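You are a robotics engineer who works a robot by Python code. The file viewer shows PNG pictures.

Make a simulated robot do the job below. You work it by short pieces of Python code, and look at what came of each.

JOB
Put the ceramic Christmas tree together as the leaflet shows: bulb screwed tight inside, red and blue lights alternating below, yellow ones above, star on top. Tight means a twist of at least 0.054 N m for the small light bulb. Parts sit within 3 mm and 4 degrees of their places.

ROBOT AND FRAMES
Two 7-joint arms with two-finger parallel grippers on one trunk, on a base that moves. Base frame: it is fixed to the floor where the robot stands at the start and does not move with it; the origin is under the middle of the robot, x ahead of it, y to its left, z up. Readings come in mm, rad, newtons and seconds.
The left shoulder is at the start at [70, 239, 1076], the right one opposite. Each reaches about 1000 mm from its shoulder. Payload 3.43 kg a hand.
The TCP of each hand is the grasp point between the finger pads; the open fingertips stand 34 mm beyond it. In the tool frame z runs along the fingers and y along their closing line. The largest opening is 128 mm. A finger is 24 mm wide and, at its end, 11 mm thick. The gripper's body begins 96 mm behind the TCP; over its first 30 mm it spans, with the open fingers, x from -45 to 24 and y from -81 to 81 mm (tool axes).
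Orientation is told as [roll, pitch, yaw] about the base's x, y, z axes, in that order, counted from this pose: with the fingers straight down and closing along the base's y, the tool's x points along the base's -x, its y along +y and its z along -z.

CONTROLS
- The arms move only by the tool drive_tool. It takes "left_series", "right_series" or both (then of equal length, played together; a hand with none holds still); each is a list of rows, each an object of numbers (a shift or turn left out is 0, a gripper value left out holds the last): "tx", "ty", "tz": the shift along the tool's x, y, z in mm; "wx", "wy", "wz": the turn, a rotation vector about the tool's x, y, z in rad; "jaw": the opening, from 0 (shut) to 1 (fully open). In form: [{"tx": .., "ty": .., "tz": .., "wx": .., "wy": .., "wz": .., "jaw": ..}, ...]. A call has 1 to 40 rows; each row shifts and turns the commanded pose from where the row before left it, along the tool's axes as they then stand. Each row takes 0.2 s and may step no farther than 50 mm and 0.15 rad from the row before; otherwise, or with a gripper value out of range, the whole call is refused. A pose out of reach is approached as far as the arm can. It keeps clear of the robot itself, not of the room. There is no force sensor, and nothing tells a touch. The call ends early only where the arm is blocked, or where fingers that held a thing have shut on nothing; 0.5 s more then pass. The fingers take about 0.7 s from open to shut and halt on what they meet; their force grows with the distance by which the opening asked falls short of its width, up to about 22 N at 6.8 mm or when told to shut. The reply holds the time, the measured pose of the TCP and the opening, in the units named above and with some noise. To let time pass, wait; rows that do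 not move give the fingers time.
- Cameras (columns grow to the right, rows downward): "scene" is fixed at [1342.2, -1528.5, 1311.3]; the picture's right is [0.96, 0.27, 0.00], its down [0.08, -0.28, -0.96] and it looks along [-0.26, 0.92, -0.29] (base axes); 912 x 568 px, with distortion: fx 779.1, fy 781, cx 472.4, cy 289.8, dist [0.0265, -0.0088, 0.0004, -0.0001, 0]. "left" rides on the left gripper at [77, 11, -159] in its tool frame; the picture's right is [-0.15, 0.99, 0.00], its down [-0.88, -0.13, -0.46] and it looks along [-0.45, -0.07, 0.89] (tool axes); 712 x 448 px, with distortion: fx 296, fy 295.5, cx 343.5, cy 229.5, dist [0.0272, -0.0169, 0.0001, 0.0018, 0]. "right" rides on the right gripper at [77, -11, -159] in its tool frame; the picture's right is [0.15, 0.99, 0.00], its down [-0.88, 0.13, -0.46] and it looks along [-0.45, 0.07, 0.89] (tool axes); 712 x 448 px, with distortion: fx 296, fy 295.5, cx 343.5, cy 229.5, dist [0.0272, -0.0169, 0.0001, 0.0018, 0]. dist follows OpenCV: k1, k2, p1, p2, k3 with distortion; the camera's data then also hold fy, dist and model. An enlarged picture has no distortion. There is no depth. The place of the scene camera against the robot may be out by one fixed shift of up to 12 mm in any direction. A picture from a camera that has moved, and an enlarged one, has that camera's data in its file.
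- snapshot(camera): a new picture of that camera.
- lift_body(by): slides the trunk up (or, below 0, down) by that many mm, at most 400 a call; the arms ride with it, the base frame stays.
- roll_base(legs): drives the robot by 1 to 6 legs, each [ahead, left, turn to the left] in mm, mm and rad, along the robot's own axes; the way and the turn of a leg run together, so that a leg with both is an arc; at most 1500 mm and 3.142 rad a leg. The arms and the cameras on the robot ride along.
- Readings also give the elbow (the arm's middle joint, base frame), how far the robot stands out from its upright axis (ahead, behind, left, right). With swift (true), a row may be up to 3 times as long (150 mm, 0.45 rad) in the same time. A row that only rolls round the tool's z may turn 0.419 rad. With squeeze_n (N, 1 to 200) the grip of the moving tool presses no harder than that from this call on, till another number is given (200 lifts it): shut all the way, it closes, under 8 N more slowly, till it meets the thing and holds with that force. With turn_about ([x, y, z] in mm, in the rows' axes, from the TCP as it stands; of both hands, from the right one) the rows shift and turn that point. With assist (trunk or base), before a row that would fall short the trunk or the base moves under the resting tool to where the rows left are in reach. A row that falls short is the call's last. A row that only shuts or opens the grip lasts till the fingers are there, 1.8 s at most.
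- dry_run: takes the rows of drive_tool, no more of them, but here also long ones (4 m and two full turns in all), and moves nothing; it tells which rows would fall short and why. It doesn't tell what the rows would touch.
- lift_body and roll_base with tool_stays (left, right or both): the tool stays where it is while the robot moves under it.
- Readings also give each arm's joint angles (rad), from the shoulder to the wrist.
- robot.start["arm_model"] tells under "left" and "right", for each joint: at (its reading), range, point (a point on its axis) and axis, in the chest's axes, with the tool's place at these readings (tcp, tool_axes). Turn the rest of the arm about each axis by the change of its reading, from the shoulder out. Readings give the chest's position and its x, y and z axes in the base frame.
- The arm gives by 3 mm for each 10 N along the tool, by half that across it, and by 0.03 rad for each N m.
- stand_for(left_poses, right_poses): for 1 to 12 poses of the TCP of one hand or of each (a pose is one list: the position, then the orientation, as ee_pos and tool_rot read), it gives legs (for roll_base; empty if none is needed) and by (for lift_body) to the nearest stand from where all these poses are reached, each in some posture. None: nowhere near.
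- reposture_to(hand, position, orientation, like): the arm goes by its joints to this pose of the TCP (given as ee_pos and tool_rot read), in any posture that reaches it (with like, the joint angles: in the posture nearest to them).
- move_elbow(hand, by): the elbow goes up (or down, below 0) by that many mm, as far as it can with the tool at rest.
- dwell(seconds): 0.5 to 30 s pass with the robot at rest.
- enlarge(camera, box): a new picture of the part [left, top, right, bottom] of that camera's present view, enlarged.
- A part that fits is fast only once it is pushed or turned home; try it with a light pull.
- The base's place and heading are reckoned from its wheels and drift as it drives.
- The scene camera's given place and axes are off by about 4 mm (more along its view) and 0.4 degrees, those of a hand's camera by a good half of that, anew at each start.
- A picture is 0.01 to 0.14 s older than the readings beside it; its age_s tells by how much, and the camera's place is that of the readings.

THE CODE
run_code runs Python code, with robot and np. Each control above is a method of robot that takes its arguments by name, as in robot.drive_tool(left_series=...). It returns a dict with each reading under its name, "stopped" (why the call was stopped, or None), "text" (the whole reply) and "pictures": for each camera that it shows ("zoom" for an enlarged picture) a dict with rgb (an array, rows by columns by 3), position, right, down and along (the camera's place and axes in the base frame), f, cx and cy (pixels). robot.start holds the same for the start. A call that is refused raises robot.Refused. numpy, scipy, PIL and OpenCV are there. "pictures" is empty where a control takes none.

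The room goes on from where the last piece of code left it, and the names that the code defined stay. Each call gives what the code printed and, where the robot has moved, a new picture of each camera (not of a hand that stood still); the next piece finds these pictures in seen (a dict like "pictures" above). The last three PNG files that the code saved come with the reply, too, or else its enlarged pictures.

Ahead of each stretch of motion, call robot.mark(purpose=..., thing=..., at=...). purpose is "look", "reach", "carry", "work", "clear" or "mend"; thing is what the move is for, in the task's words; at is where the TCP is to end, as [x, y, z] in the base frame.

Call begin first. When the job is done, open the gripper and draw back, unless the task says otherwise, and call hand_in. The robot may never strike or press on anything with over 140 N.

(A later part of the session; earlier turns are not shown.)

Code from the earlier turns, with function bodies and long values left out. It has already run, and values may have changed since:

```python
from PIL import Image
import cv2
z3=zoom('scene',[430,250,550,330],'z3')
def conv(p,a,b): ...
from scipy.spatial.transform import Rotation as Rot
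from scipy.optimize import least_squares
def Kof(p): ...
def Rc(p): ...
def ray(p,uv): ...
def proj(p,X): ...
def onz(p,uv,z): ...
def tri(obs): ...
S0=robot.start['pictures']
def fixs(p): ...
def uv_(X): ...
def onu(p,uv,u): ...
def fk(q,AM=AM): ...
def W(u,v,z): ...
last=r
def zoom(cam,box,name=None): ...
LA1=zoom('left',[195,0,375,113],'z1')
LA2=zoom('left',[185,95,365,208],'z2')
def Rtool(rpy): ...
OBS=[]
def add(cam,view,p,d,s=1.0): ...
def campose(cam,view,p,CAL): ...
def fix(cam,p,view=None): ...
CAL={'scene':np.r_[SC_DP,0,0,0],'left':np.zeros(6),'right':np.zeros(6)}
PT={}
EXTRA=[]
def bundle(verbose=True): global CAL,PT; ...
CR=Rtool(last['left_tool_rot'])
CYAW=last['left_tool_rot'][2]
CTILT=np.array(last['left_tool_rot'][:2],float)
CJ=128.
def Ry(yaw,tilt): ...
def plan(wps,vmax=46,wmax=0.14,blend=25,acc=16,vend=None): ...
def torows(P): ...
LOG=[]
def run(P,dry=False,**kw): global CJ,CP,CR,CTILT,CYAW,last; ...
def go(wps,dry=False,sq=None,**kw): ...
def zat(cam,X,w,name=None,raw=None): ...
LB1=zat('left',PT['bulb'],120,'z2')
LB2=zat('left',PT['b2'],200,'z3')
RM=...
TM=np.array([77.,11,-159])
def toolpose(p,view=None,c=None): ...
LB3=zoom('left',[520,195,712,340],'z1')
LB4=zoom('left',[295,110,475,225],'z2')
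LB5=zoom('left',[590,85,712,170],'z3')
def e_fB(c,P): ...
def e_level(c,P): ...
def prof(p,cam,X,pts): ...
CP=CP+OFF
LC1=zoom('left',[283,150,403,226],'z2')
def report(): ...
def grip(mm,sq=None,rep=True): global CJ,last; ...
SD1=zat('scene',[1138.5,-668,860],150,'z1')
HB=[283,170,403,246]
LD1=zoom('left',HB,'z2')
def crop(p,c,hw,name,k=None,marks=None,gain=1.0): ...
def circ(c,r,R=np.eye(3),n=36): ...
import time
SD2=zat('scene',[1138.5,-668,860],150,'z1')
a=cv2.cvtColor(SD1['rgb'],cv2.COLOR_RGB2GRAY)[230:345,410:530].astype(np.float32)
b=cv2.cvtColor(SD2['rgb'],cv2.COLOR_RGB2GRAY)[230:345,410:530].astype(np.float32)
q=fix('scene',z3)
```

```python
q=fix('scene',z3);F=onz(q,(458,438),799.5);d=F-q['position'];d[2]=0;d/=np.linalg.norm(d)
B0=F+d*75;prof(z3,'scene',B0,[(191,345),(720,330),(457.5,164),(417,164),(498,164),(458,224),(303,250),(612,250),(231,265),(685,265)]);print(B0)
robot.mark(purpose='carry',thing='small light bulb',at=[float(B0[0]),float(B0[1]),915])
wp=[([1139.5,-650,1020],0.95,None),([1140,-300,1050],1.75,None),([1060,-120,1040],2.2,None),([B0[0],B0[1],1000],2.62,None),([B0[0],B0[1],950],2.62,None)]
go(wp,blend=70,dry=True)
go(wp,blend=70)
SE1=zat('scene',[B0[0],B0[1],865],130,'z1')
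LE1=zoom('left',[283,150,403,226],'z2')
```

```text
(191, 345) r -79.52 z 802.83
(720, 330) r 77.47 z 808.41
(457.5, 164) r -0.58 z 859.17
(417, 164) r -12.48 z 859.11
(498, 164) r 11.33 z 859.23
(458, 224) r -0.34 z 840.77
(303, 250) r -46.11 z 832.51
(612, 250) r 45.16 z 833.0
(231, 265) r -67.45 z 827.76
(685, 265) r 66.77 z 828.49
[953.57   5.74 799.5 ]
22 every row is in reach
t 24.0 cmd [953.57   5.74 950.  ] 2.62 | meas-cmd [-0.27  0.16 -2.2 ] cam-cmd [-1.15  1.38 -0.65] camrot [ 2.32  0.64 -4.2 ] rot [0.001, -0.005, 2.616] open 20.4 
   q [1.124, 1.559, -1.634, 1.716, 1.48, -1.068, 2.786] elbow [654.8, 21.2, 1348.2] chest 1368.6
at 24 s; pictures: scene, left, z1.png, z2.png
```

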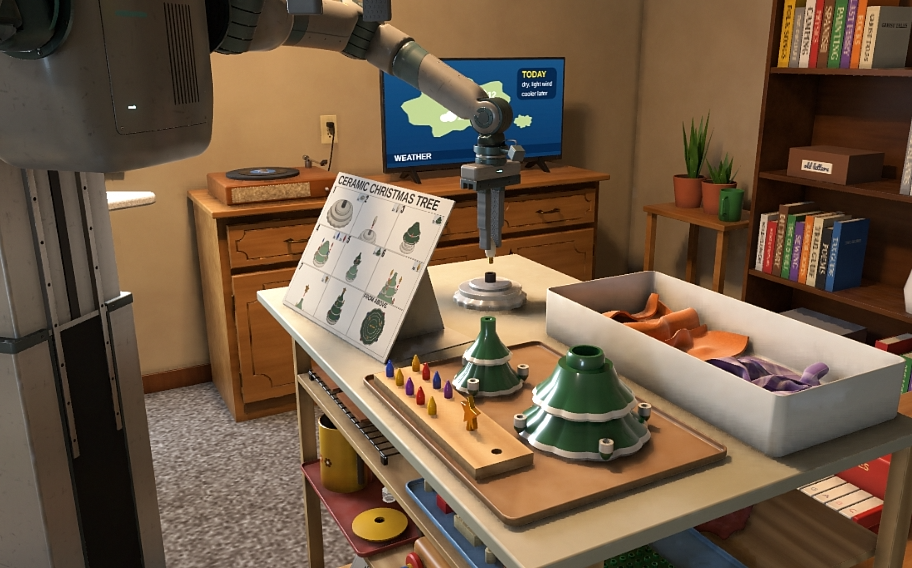

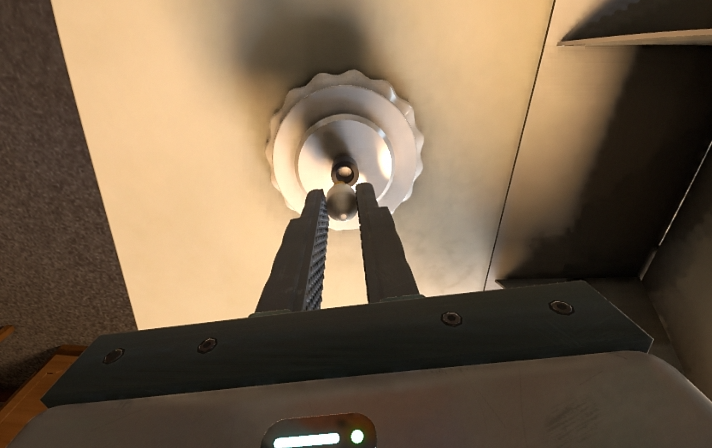

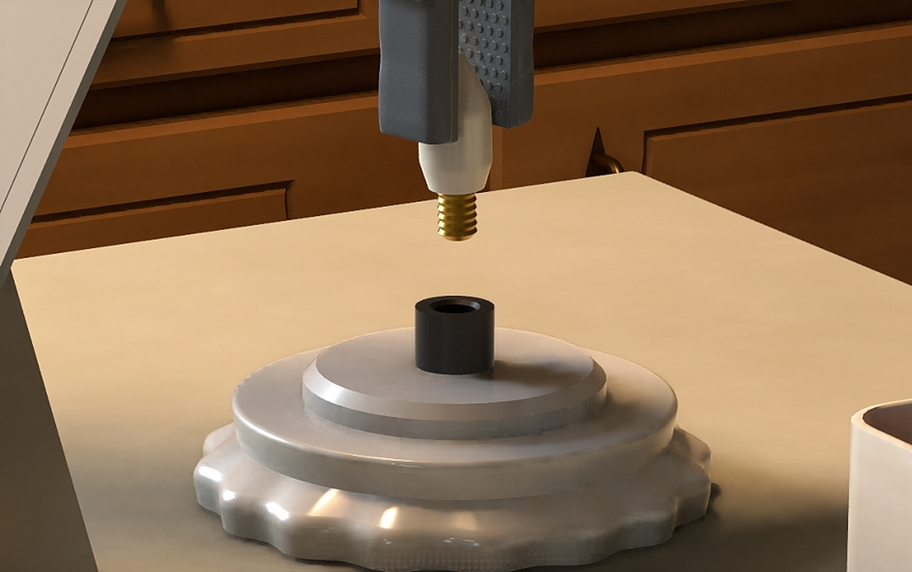

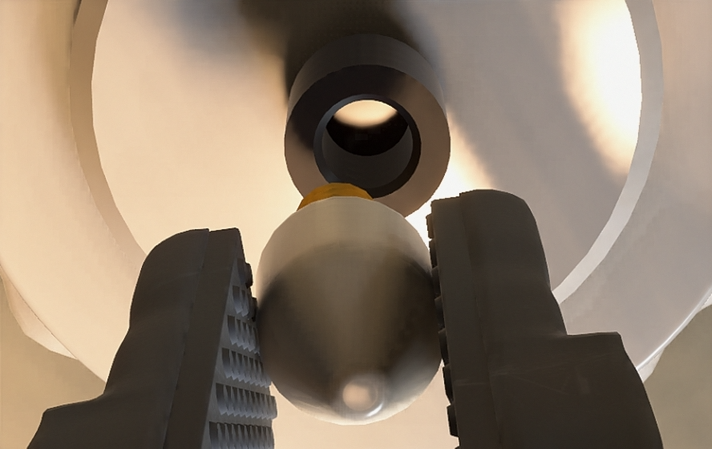

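```python
def bestpose(rd,p):
    R1,t1=toolpose(p,None,{});R2=Rtool(rd['left_tool_rot'])
    return Rot.from_matrix([R1,R2]).mean().as_matrix(),0.75*np.array(rd['left_ee_pos'])+0.25*(t1-[0,0,1.4])
def repose(p,rd):
    if p.get('re'):return p
    R,t=bestpose(rd,p);p['position']=t+R@TM;p['right'],p['down'],p['along']=(R@RM).T;p['re']=1;return p
rdA={'left_ee_pos':[1171.2,-418.0,1321.0],'left_tool_rot':[0.001,0.003,0.012]}
for o in OBS:
    if o[1]=='LA':repose(o[2],rdA)
    if o[1]=='LB':repose(o[2],LOG[0][2])
for p in [LA1,LA2]:repose(p,rdA)
for p in [LB1,LB2,LB3,LB4,LB5]:repose(p,LOG[0][2])
repose(LE1,last)
_zoom=zoom
def zoom(cam,box,name=None):
    p=dict(_zoom(cam,box,name))
    return repose(p,last) if cam=='left' else p
add('left','LE',LE1,dict(sock=(367.5,146)))
add('left','LE',LE1,dict(fEm=(238,228),fEp=(431,200)),2)
add('scene','S',SE1,dict(fEm=(508,128),fEp=(457,141)),2.5)
def mk_f(p,view,a,b):
    def e(c,P):
        R,t=toolpose(p,view,c);return (R.T@((P[a]+P[b])/2-t)-[11.5,0,34])/[0.7,0.4,0.4]
    return e
EXTRA.append(mk_f(LE1,'LE','fEm','fEp'))
bundle()
print(CAL['LE']*[1,1,1,1e3,1e3,1e3],CAL['LB']*[1,1,1,1e3,1e3,1e3])
R,t=toolpose(LE1,'LE');print(t,[R.T@(PT[n]-t) for n in ['fEm','fEp','sock']])
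crop(SE1,(457,200),80,'z1')
crop(LE1,(345,215),80,'z2')
```

```text
scene [15.16  3.76 -4.18] [-2.98  0.55  9.65]
left [1.6  0.01 2.4 ] [-0.71 -1.01  1.34]
right [2.85 0.69 0.32] [-1.6   5.45 -0.11]
LSa [1152.11 -584.23  833.35] sd [0.58 0.75 0.76]
LSb [1272.35 -623.33  833.41] sd [0.68 0.87 0.78]
LSc [1311.23 -501.89  833.4 ] sd [0.67 0.9  0.78]
Ltop [1231.05 -542.98  921.49] sd [0.7  0.79 0.75]
USa [1057.2  -486.41  833.16] sd [0.55 0.67 0.7 ]
USb [1117.33 -410.67  833.19] sd [0.54 0.76 0.7 ]
USc [1021.81 -395.8   833.17] sd [0.65 0.77 0.72]
Utop [1065.48 -430.9   913.54] sd [0.47 0.67 0.61]
b1 [ 918.67 -475.63  846.71] sd [0.76 0.95 0.69]
b2 [1003.26 -497.38  846.71] sd [0.59 0.69 0.68]
bulb [1139.27 -663.31  862.03] sd [0.6  0.61 0.72]
fBm [1143.3  -692.49  890.79] sd [0.62 0.61 0.69]
fBp [1115.05 -664.24  891.02] sd [0.59 0.58 0.68]
fEm [968.47  10.14 913.63] sd [0.64 0.64 0.8 ]
fEp [957.38  -9.17 913.65] sd [0.63 0.62 0.79]
p1 [ 971.48 -529.19  846.7 ] sd [0.64 0.67 0.68]
p2 [1030.01 -524.43  846.7 ] sd [0.57 0.65 0.68]
r1 [ 998.18 -555.98  846.73] sd [0.62 0.63 0.68]
r2 [ 976.77 -470.72  846.73] sd [0.61 0.75 0.68]
rk1 [1184.98 -653.26  820.53] sd [0.64 0.68 0.8 ]
rk2 [1125.34 -712.64  820.67] sd [0.66 0.67 0.79]
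sock [953.87   2.51 859.94] sd [0.63 0.65 0.82]
st1 [1087.95 -616.34  868.81] sd [0.57 0.6  0.74]
st2 [1092.83 -611.11  868.38] sd [0.56 0.61 0.74]
st3 [1072.47 -600.65  852.54] sd [0.58 0.62 0.76]
y1 [ 944.83 -502.14  846.71] sd [0.68 0.74 0.68]
y2 [1024.81 -582.97  846.71] sd [0.61 0.6  0.68]
y3 [ 950.25 -444.45  846.72] sd [0.64 0.83 0.68]
rms 0.5147548825399618 [('S', 'rk1', array([ 0.99, -2.01])), ('LA', 'Ltop', array([0.62, 3.01]))]
[-0.01 -0.02 -0.08 -0.07 -0.02  0.02] [-0.04  0.04 -0.08  0.33  0.04 -1.07]
[953.07   6.17 947.75] [array([ 11.44, -11.15,  34.09]), array([11.54, 11.12, 34.06]), array([ 2.81,  2.79, 87.8 ])]
at 24 s; pictures: z1.png, z2.png
```

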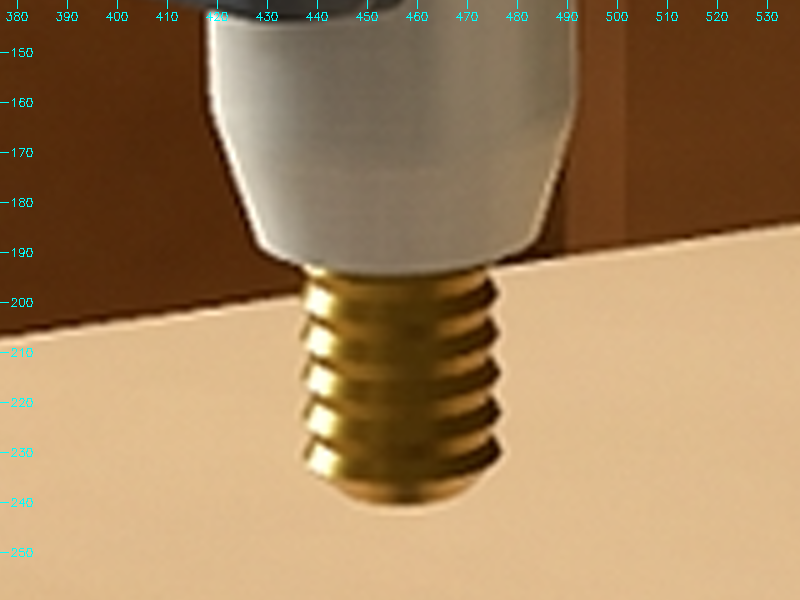

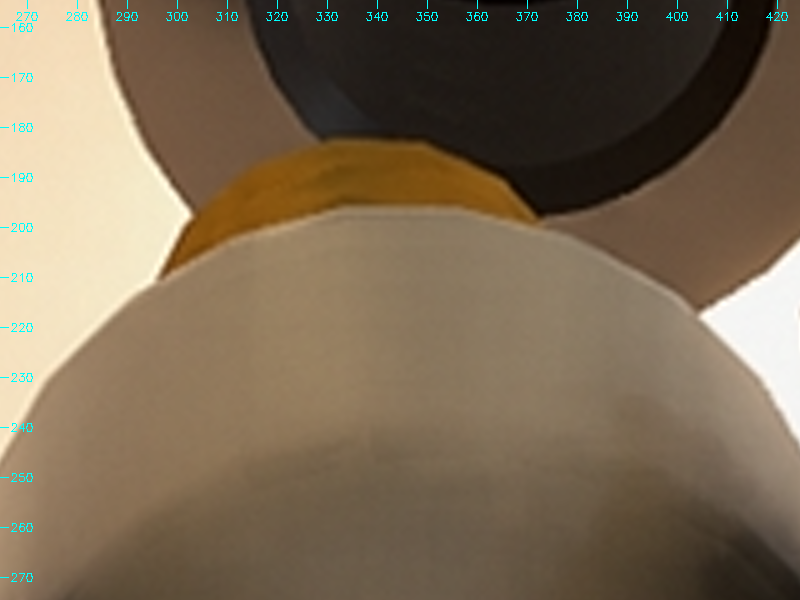

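```python
ql=fix('left',LE1,'LE');qs=fix('scene',SE1)
arc=[(296,210),(302,199),(315,187.5),(329,182.3),(349,183),(365,190.5),(372,198)]
def f(X): return np.r_[[np.linalg.norm(onz(ql,a,X[2])-X)-5.9 for a in arc],(proj(qs,X)[0]-[457.3,231])*0.3*2]
s=least_squares(f,[953,6,882]);TE=s.x;print(TE,s.fun,R.T@(TE-t))
print('tip',R.T@(onz(ql,(363,393),TE[2]+55)-t))
prof(SE1,'scene',TE,[(457,238),(456,188),(455,158)])
print([np.linalg.norm(onz(ql,a,859.94)-PT['sock']) for a in [(284,146),(450,146),(314,146),(421,146),(367,94),(367,198),(322,143),(413,143)]])
```

```text
[953.13   8.42 881.11] [-0.1  -0.11 -0.08 -0.05 -0.01  0.05 -0.01 -0.16 -0.03] [-0.86 -1.96 66.64]
tip [-1.01  1.41 11.64]
(457, 238) r 0.0 z 878.92
(456, 188) r -0.38 z 894.42
(455, 158) r -0.73 z 903.67
[np.float64(11.988134247873461), np.float64(11.844623967068296), np.float64(7.681172920844553), np.float64(7.680911466765228), np.float64(7.566162201589722), np.float64(7.783186668610951), np.float64(6.5432611276950885), np.float64(6.5409310038773505)]
at 24 s; pictures: none, as the robot has not moved
```

```python
P1=CP+np.r_[(PT['sock']-TE)[:2],0]
robot.mark(purpose='carry',thing='small light bulb',at=(P1+[0,0,-22]).tolist())
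go([(P1+[0,0,-12],None,None),(P1+[0,0,-22],None,None)],vmax=7,acc=4,blend=4)
SF1=zat('scene',[B0[0],B0[1],865],130,'z1')
LF1=zoom('left',[283,150,403,226],'z2')
```

```text
t 25.3 cmd [954.3   -0.17 928.  ] 2.62 | meas-cmd [ 0.3  -1.13 -1.1 ] cam-cmd [-1.51  0.84 -1.37] camrot [ 1.7   2.38 -3.24] rot [0.001, -0.005, 2.616] open 20.4 
   q [1.091, 1.531, -1.651, 1.702, 1.464, -1.019, 2.808] elbow [665.0, 24.3, 1342.3] chest 1368.6
at 25 s; pictures: scene, left, z1.png, z2.png
```

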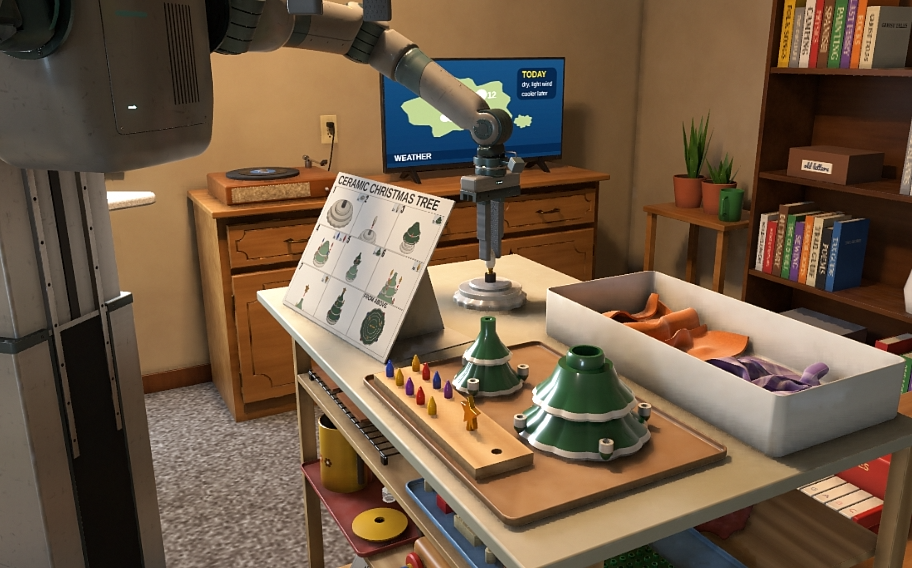

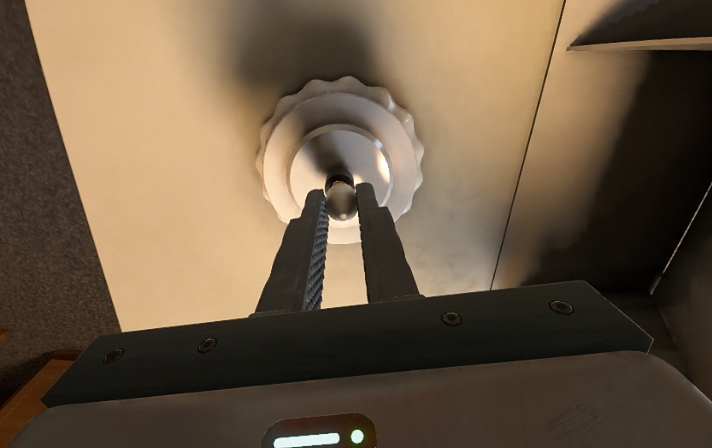

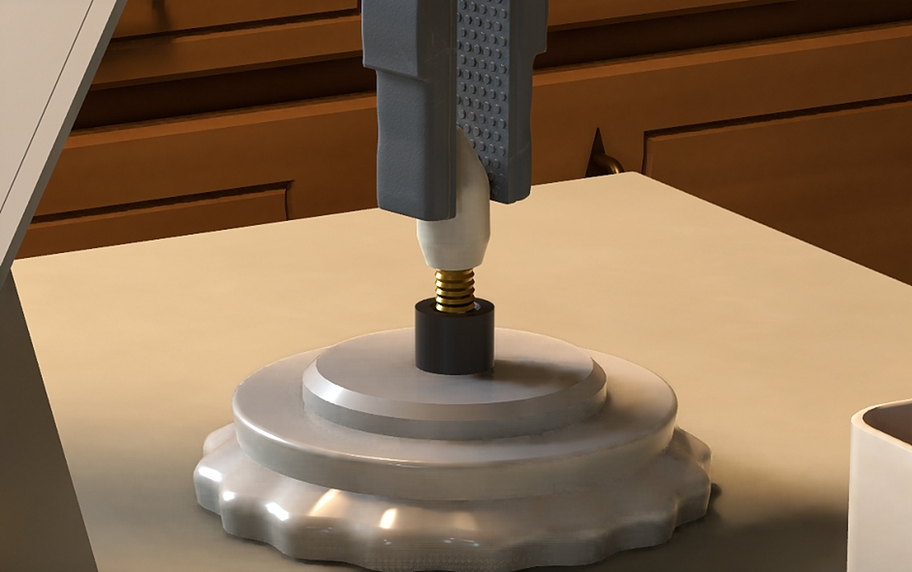

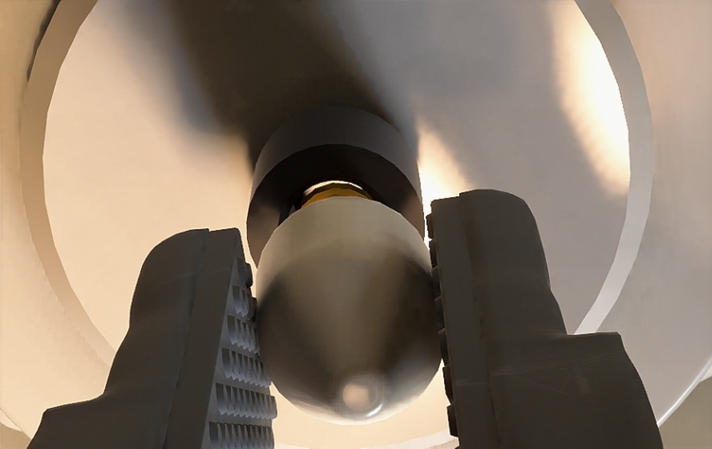

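```python
P2=CP+CR@[0,-1.7,0]+[0,0,-8]
robot.mark(purpose='work',thing='small light bulb',at=P2.tolist())
go([(P2,None,None)],vmax=3,acc=3)
SBOX=[SF1]
def look(n='G'):
    a=zat('scene',[B0[0],B0[1],865],130,None);b=zoom('left',[283,150,403,226],'z2');crop(a,(455,290),110,'z1');return a,b
SG1,LG1=look()
def track(a,b,box,s=30):
    x0,y0,x1,y1=box;A=cv2.cvtColor(a['rgb'],cv2.COLOR_RGB2GRAY)[y0:y1,x0:x1];X0=max(0,x0-s);Y0=max(0,y0-s);Bm=cv2.cvtColor(b['rgb'],cv2.COLOR_RGB2GRAY)[Y0:y1+s,X0:x1+s]
    m=cv2.matchTemplate(Bm,A,cv2.TM_CCOEFF_NORMED);_,v,_,(x,y)=cv2.minMaxLoc(m);dx=dy=0
    if 0<x<m.shape[1]-1: dx=0.5*(m[y,x-1]-m[y,x+1])/(m[y,x-1]-2*m[y,x]+m[y,x+1])
    if 0<y<m.shape[0]-1: dy=0.5*(m[y-1,x]-m[y+1,x])/(m[y-1,x]-2*m[y,x]+m[y+1,x])
    return np.array([x+dx+X0-x0,y+dy+Y0-y0,v])
print('finger',track(SF1,SG1,(370,180,412,225),40),'glass',track(SF1,SG1,(420,245,490,274),40))
```

```text
t 26.5 cmd [955.15   1.31 920.  ] 2.62 | meas-cmd [-0.65  0.89  0.  ] cam-cmd [-0.22  0.61  1.11] camrot [-0.9  -0.7  -4.21] rot [-0.002, 0.001, 2.617] open 20.6 
   q [1.08, 1.52, -1.655, 1.684, 1.47, -1.004, 2.8] elbow [669.0, 20.7, 1335.8] chest 1368.8
finger [14.95 20.99  0.96] glass [ 0.95 18.89  0.93]
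at 26 s; pictures: scene, left, z2.png, z1.png
```

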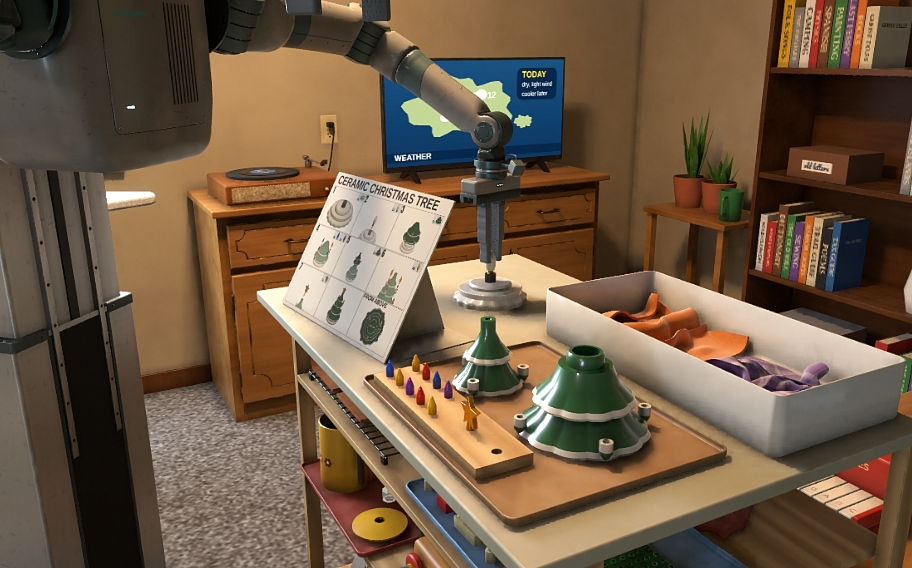

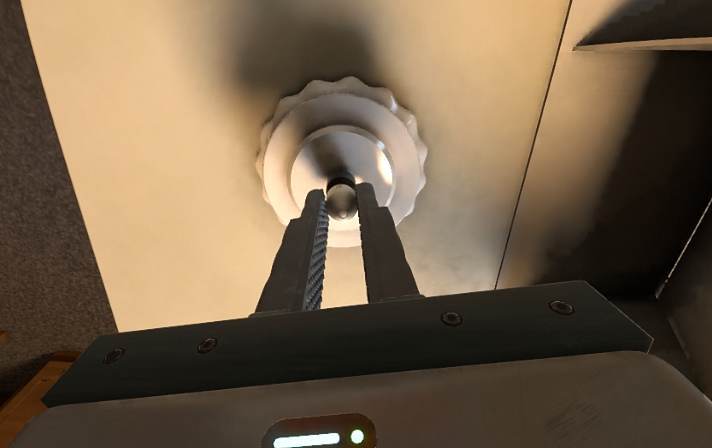

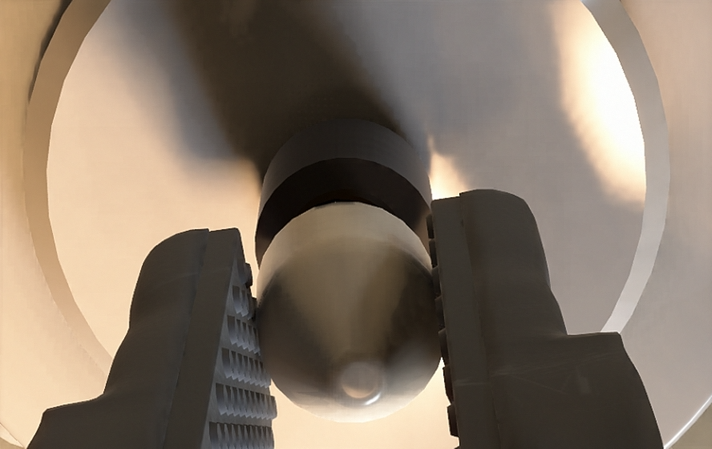

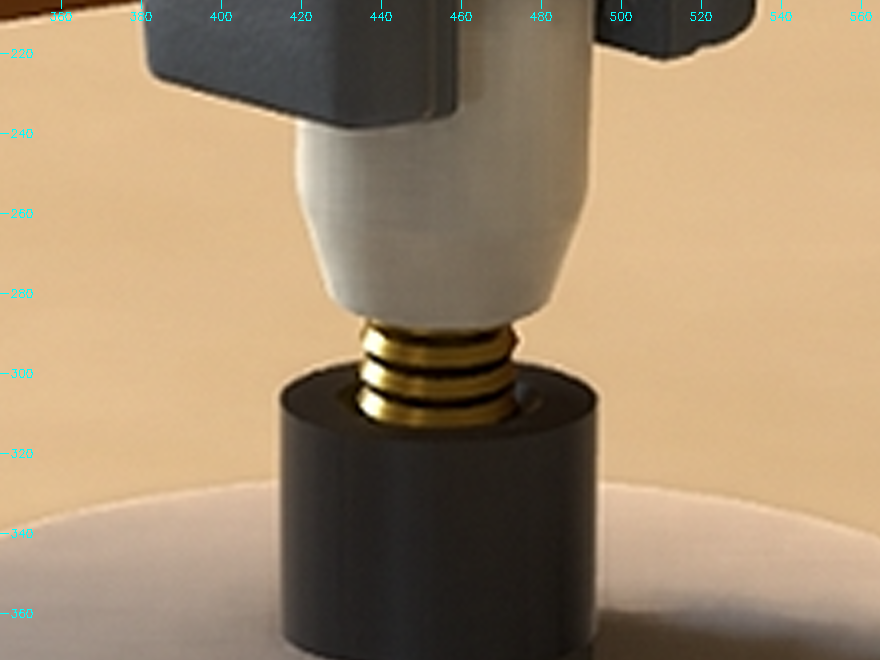

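```python
def roll(ang,ecc=(0,0),dz=0.,step=0.41,**kw):
    global CP,CR,CYAW,last
    n=int(np.ceil(abs(ang)/step));row={'wz':ang/n}
    if dz: row['tz']=dz/n
    e=np.array([ecc[0],ecc[1],0.])
    if np.any(e): kw['turn_about']=e.tolist()
    last=robot.drive_tool(left_series=[dict(row) for _ in range(n)],**kw)
    if last['stopped']: print(last['text']);raise RuntimeError('stopped')
    c=CP+CR@e+CR@[0,0,dz];CYAW-=ang;CR=Ry(CYAW,CTILT);CP=c-CR@e
    report()
robot.mark(purpose='work',thing='small light bulb',at=[954,2,918])
for kw in [dict(ecc=(-0.7,0),dz=1.8),dict(ecc=(-0.7,0)),dict(dz=1.8),{}]:
    try:
        roll(5.65,**kw);print('used',kw);break
    except robot.Refused as ex: print('refused',kw,ex)
SH1,LH1=look()
print('glass',track(SG1,SH1,(420,262,490,292),20),'base',track(SG1,SH1,(200,470,700,560),10))
```

```text
t 29.9 cmd [955.24   1.73 918.2 ] -3.03 | meas-cmd [-0.04  1.27  0.4 ] cam-cmd [-0.17  2.09  0.28] camrot [ 0.68 -0.23 10.87] rot [-0.001, -0.001, -3.018] open 20.3 
   q [0.92, 1.515, -1.497, 1.674, 1.464, -1.002, -2.843] elbow [667.7, 23.2, 1336.6] chest 1371.9
used {'ecc': (-0.7, 0), 'dz': 1.8}
glass [1.38 5.96 0.9 ] base [0.25 0.09 0.99]
at 30 s; pictures: scene, left, z2.png, z1.png
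```

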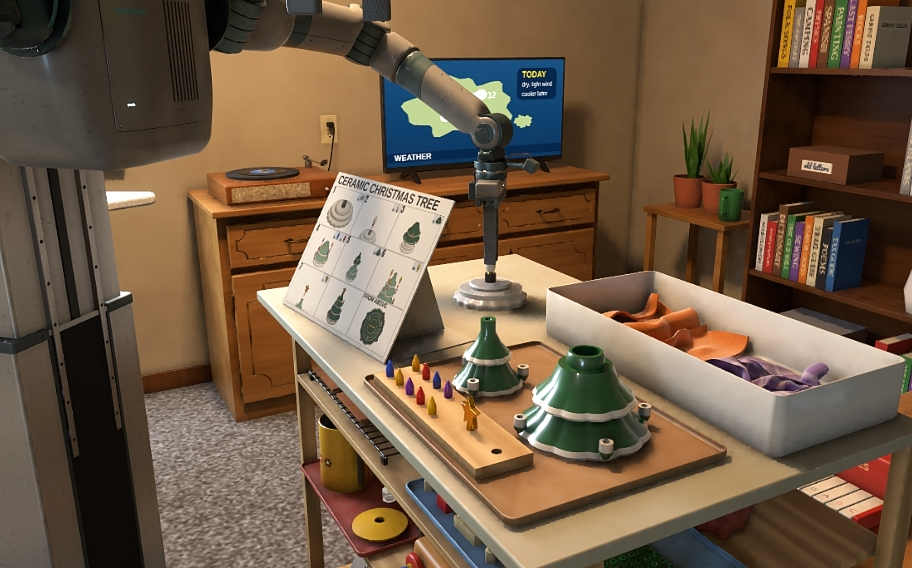

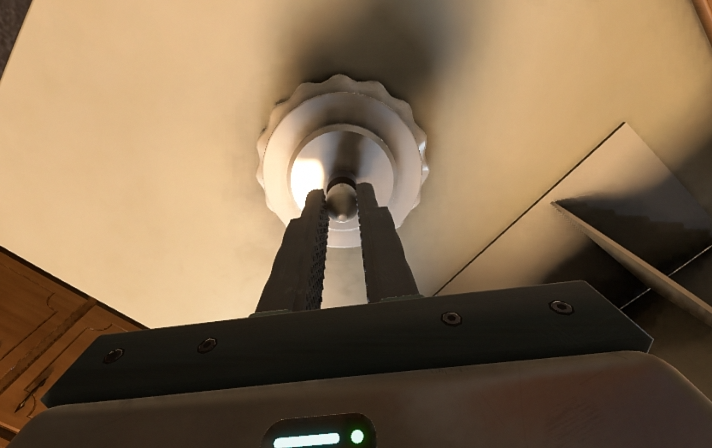

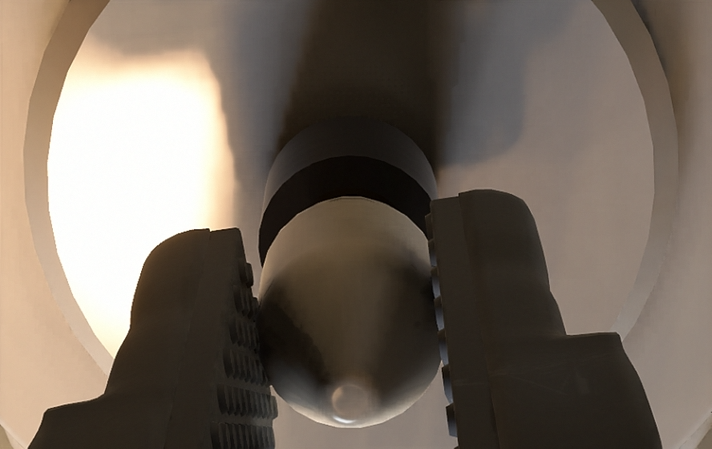

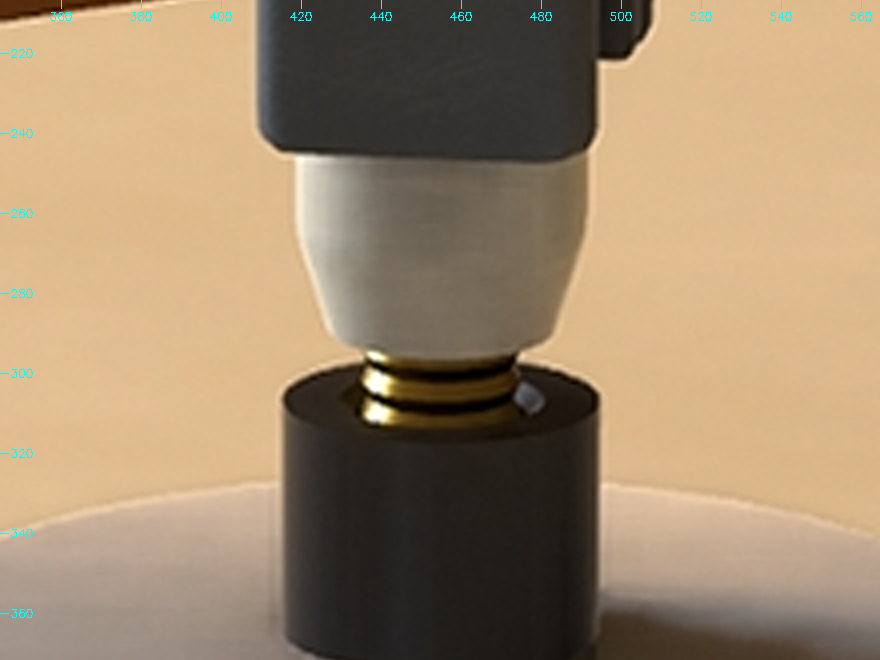

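```python
def rewind(ang,target,jaw=34,close=True):
    global CP,CR,CYAW,last,CJ
    n=int(np.ceil(abs(ang)/0.41));rows=[{'jaw':jaw/128}];d=(np.array(target,float)-CP)/n
    for i in range(n):
        t=Ry(CYAW+ang*i/n,CTILT).T@d;rows.append({'wz':-ang/n,'tx':t[0],'ty':t[1],'tz':t[2]})
    if close: rows.append({'jaw':0.})
    last=robot.drive_tool(left_series=rows)
    if last['stopped']: print(last['text']);raise RuntimeError('stopped')
    CP=np.array(target,float);CYAW+=ang;CR=Ry(CYAW,CTILT);CJ=0. if close else jaw;report()
def state():
    a=zat('scene',[B0[0],B0[1],865],130,None)
    g=cv2.cvtColor(a['rgb'],cv2.COLOR_RGB2GRAY).astype(float);b=a['rgb'][:,:,2].astype(float)
    col=b[280:325,450:461].mean(1);th=(col[:4].mean()+col[-4:].mean())/2;i=np.argmax(col<th);y=280+i-1+(col[i-1]-th)/(col[i-1]-col[i])
    bs=track(SG1,a,(300,535,620,570),25)
    print('glass lower edge row',round(y,2),'base',bs);return a,y,bs
state()
rewind(5.65,[954.0,3.2,909.5])
SI0,y0,_=state()
for ang in [3.25,1.2,1.2]:
    roll(ang,dz=ang/6.283*2.5+(0.8 if ang>3 else 0))
    SI,y1,bs=state();print('advance mm',(y1-y0)*0.307,'expected',ang/6.283*2.5)
    if abs(bs[0])>3 or bs[2]<0.9 or (y1-y0)*0.307<0.4*ang/6.283*2.5: break
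    y0=y1
SI1,LI1=look()
```

```text
glass lower edge row 296.38 base [-0.01  0.25  0.98]
t 34.5 cmd [954.    3.2 909.5] 2.62 | meas-cmd [-0.8 -0.4 -1.5] cam-cmd [-0.12 -0.14 -0.3 ] camrot [-3.04 -2.55  1.02] rot [0.003, 0.003, 2.622] open 20.6 
   q [0.801, 1.503, -1.391, 1.662, 1.457, -0.988, 2.796] elbow [670.8, 18.9, 1331.2] chest 1372.2
glass lower edge row 296.38 base [-0.05  0.23  0.99]
t 36.8 cmd [954.     3.2  907.41] -0.63 | meas-cmd [-1.1   0.7   1.09] cam-cmd [0.49 1.   0.14] camrot [-3.72 -2.55 -0.98] rot [-0.002, -0.004, -0.631] open 20.6 
   q [0.846, 1.504, -1.445, 1.66, 1.461, -0.976, -0.457] elbow [670.0, 20.9, 1334.7] chest 1372.2
glass lower edge row 300.55 base [-0.02  0.25  0.99]
advance mm 1.2817574711538589 expected 1.2931720515677223
t 38.0 cmd [954.     3.2  906.93] -1.83 | meas-cmd [-0.9   1.2  -0.13] cam-cmd [0.07 1.58 0.49] camrot [-3.52  2.27 -1.39] rot [0.001, -0.003, -1.829] open 20.6 
   q [0.813, 1.501, -1.408, 1.653, 1.461, -0.984, -1.66] elbow [672.0, 18.9, 1330.3] chest 1372.2
glass lower edge row 302.05 base [0.1  0.26 0.98]
advance mm 0.4589525211198851 expected 0.47747891134808207
t 39.2 cmd [954.     3.2  906.45] -3.03 | meas-cmd [-0.5   0.7  -0.15] cam-cmd [-0.91 -0.86  1.17] camrot [0.39 1.59 2.27] rot [0.0, -0.003, -3.027] open 20.6 
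   q [0.782, 1.497, -1.374, 1.656, 1.452, -0.99, -2.854] elbow [670.2, 19.6, 1329.3] chest 1372.2
glass lower edge row 303.95 base [0.01 0.25 0.98]
advance mm 0.5839681560313469 expected 0.47747891134808207
at 39 s; pictures: scene, left, z2.png, z1.png
```

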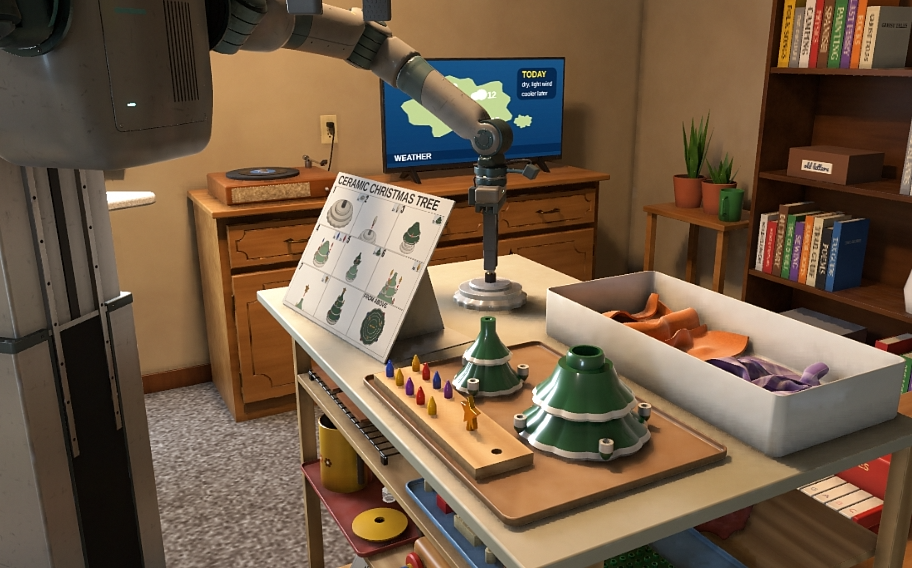

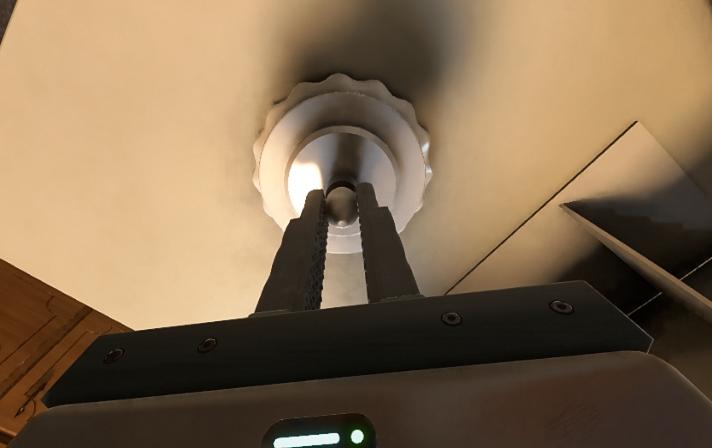

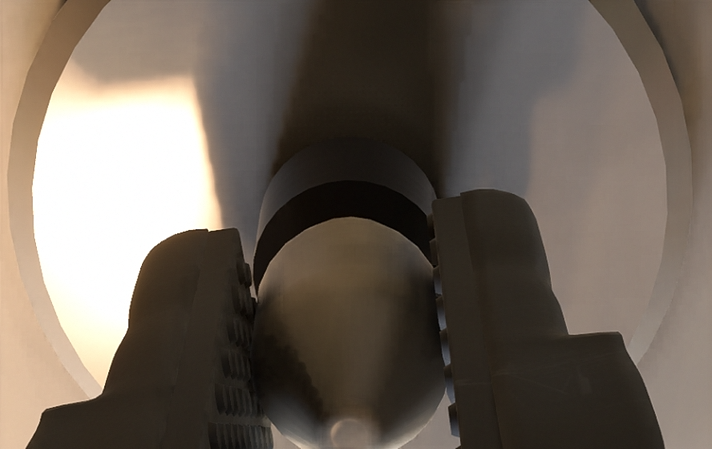

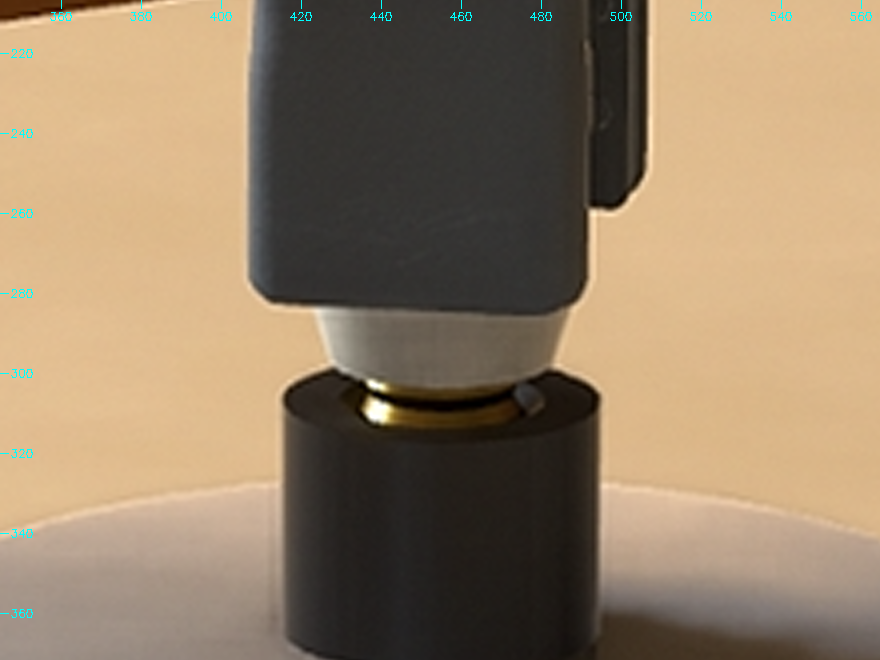

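```python
def state():
    a=zat('scene',[B0[0],B0[1],865],130,None)
    b=a['rgb'][:,:,2].astype(float)
    col=b[296:325,450:461].mean(1);th=(col[:4].mean()+col[-4:].mean())/2;i=np.argmax(col<th);y=296+i-1+(col[i-1]-th)/(col[i-1]-col[i])
    bs=track(SG1,a,(300,535,620,570),25)
    print('glass lower edge row',round(y,2),'base',bs);return a,y,bs
rewind(5.65,[954.0,3.4,906.3])
SI0,y0,_=state();LJ=[zoom('left',[283,150,403,226])]
for ang in [1.64,1.23,1.6,1.18]:
    roll(ang,dz=ang/6.283*2.5+(0.8 if ang==1.64 else 0))
    SI,y1,bs=state();print('advance mm',(y1-y0)*0.307,'expected',ang/6.283*2.5);LJ.append(zoom('left',[283,150,403,226]))
    if abs(bs[0])>3 or bs[2]<0.9 or (y1-y0)*0.307<0.5*ang/6.283*2.5: break
    y0=y1
SJ1,LJ1=look()
```

```text
t 43.9 cmd [954.    3.4 906.3] 2.62 | meas-cmd [-0.4 -0.5 -1.8] cam-cmd [ 0.07  0.09 -1.11] camrot [-5.92 -2.1  -0.43] rot [0.005, 0.004, 2.621] open 20.6 
   q [0.712, 1.499, -1.304, 1.653, 1.456, -0.984, 2.787] elbow [667.8, 20.1, 1326.7] chest 1372.1
glass lower edge row 303.45 base [-0.01  0.23  0.99]
t 45.4 cmd [954.     3.4  904.85] 0.98 | meas-cmd [-0.1  -0.8  -0.55] cam-cmd [-1.41  1.25 -1.28] camrot [-3.66  0.34 -5.64] rot [-0.002, 0.004, 0.977] open 20.6 
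   q [0.675, 1.494, -1.265, 1.651, 1.452, -0.99, 1.145] elbow [667.4, 18.3, 1324.3] chest 1372.1
glass lower edge row 305.45 base [0.08 0.19 0.98]
advance mm 0.6134604360647384 expected 0.6525545121757121
t 46.6 cmd [954.     3.4  904.36] -0.25 | meas-cmd [-0.1  -0.6  -0.56] cam-cmd [-0.3   0.27  0.08] camrot [-5.78  0.44  2.8 ] rot [-0.004, -0.001, -0.247] open 20.6 
   q [0.651, 1.494, -1.239, 1.651, 1.449, -0.99, -0.079] elbow [665.8, 14.3, 1325.8] chest 1372.1
glass lower edge row 306.96 base [0.03 0.2  0.99]
advance mm 0.4635050382800118 expected 0.48941588413178416
t 48.0 cmd [954.     3.4  903.72] -1.85 | meas-cmd [-0.2  -0.8   0.48] cam-cmd [ 0.6  -0.81  0.54] camrot [-1.78  1.16 -1.7 ] rot [-0.002, -0.005, -1.85] open 20.6 
   q [0.621, 1.491, -1.206, 1.651, 1.443, -0.997, -1.681] elbow [667.8, 21.1, 1323.5] chest 1372.1
glass lower edge row 309.11 base [0.15 0.23 0.98]
advance mm 0.6596281040453996 expected 0.6366385484641095
t 49.2 cmd [954.     3.4  903.25] -3.03 | meas-cmd [-0.1  -1.    0.45] cam-cmd [-0.61 -0.69 -0.37] camrot [1.71 0.98 4.06] rot [-0.004, -0.002, -3.027] open 20.6 
   q [0.604, 1.491, -1.187, 1.653, 1.435, -0.998, -2.85] elbow [669.8, 18.6, 1321.1] chest 1372.1
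glass lower edge row 310.58 base [0.04 0.23 0.99]
advance mm 0.4532755494760173 expected 0.46952092949228075
at 49 s; pictures: scene, left, z2.png, z1.png
```

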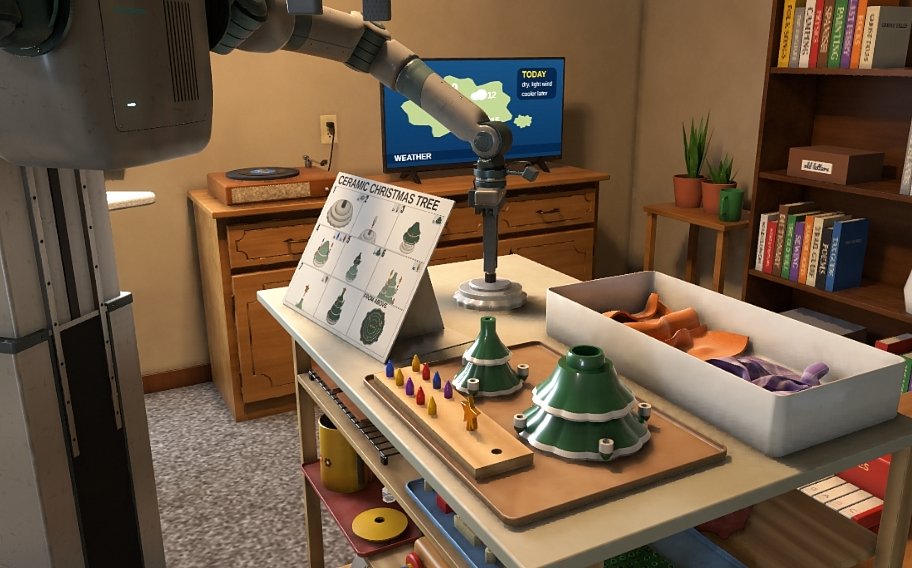

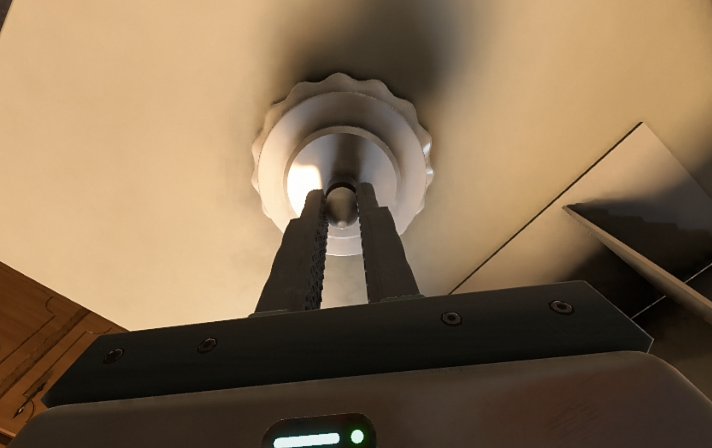

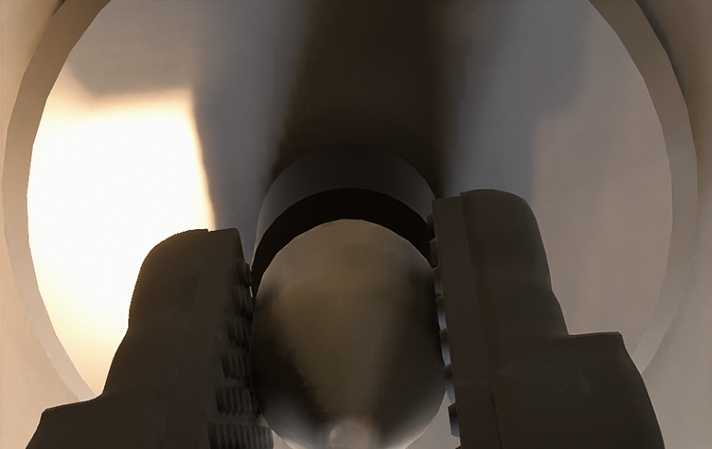

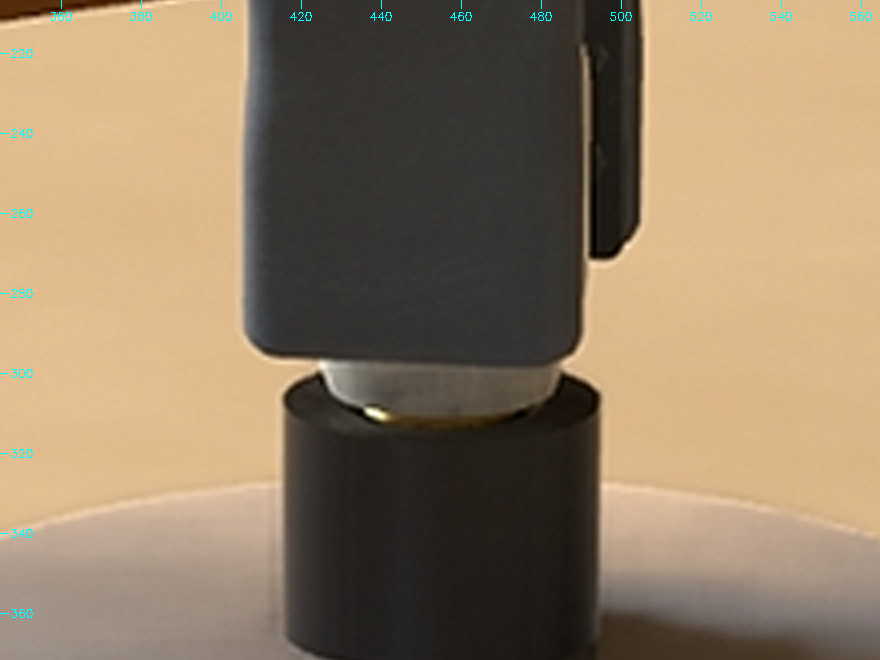

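```python
def state():
    a=zat('scene',[B0[0],B0[1],865],130,None)
    b=a['rgb'][:,:,2].astype(float)
    col=b[303:325,448:463].mean(1);th=(col[:4].mean()+col[-4:].mean())/2;i=np.argmax(col<th);y=303+i-1+(col[i-1]-th)/(col[i-1]-col[i])
    bs=track(SG1,a,(300,535,620,570),25)
    print('glass lower edge row',round(y,2),'base',bs);return a,y,bs
rewind(5.3,[954.4,3.6,903.5])
SI0,y0,_=state();LJ=[zoom('left',[283,150,403,226])]
for ang in [1.64,0.4,0.4]:
    roll(ang,dz=ang/6.283*2.5+(1.2 if ang==1.64 else 0))
    SI,y1,bs=state();print('advance mm',(y1-y0)*0.307,'expected',ang/6.283*2.5);LJ.append(zoom('left',[283,150,403,226]))
    if abs(bs[0])>3 or bs[2]<0.9 or (y1-y0)*0.307<0.3*ang/6.283*2.5: break
    y0=y1
SK1,LK1=look()
```

```text
t 53.7 cmd [954.4   3.6 903.5] 2.27 | meas-cmd [-0.3 -1.1 -2. ] cam-cmd [-1.19  0.35 -0.98] camrot [-3.5  -3.75 -2.32] rot [0.002, 0.004, 2.267] open 20.7 
   q [0.583, 1.491, -1.166, 1.651, 1.443, -0.993, 2.436] elbow [668.0, 18.8, 1321.7] chest 1371.7
glass lower edge row 310.45 base [0.08 0.22 0.99]
t 55.2 cmd [954.4    3.6  901.65] 0.63 | meas-cmd [-1.4  -1.7  -0.75] cam-cmd [-0.85 -0.7   1.12] camrot [-4.15 -0.25 -0.3 ] rot [-0.003, 0.001, 0.629] open 20.7 
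   q [0.555, 1.489, -1.138, 1.648, 1.44, -0.995, 0.798] elbow [668.7, 19.0, 1320.5] chest 1371.2
glass lower edge row 312.21 base [0.17 0.21 0.98]
advance mm 0.5416343536455528 expected 0.6525545121757121
t 56.0 cmd [954.4    3.6  901.49] 0.23 | meas-cmd [ 0.3  -0.1  -0.99] cam-cmd [ 0.7   1.43 -0.7 ] camrot [-5.95  4.78  3.07] rot [-0.004, 0.003, 0.234] open 20.9 
   q [0.552, 1.485, -1.131, 1.642, 1.443, -1.002, 0.394] elbow [668.2, 19.2, 1319.5] chest 1371.1
glass lower edge row 312.69 base [0.12 0.2  0.98]
advance mm 0.14599705381145123 expected 0.15915963711602737
t 56.8 cmd [954.4    3.6  901.33] -0.17 | meas-cmd [ 0.2  -2.3  -0.83] cam-cmd [-0.06 -0.1  -0.1 ] camrot [-1.65 -2.52  0.41] rot [-0.003, -0.001, -0.172] open 20.9 
   q [0.545, 1.487, -1.127, 1.649, 1.435, -0.997, 0.002] elbow [668.2, 19.2, 1319.5] chest 1371.2
glass lower edge row 313.36 base [0.04 0.19 0.99]
advance mm 0.20478898911980695 expected 0.15915963711602737
at 57 s; pictures: scene, left, z2.png, z1.png
```

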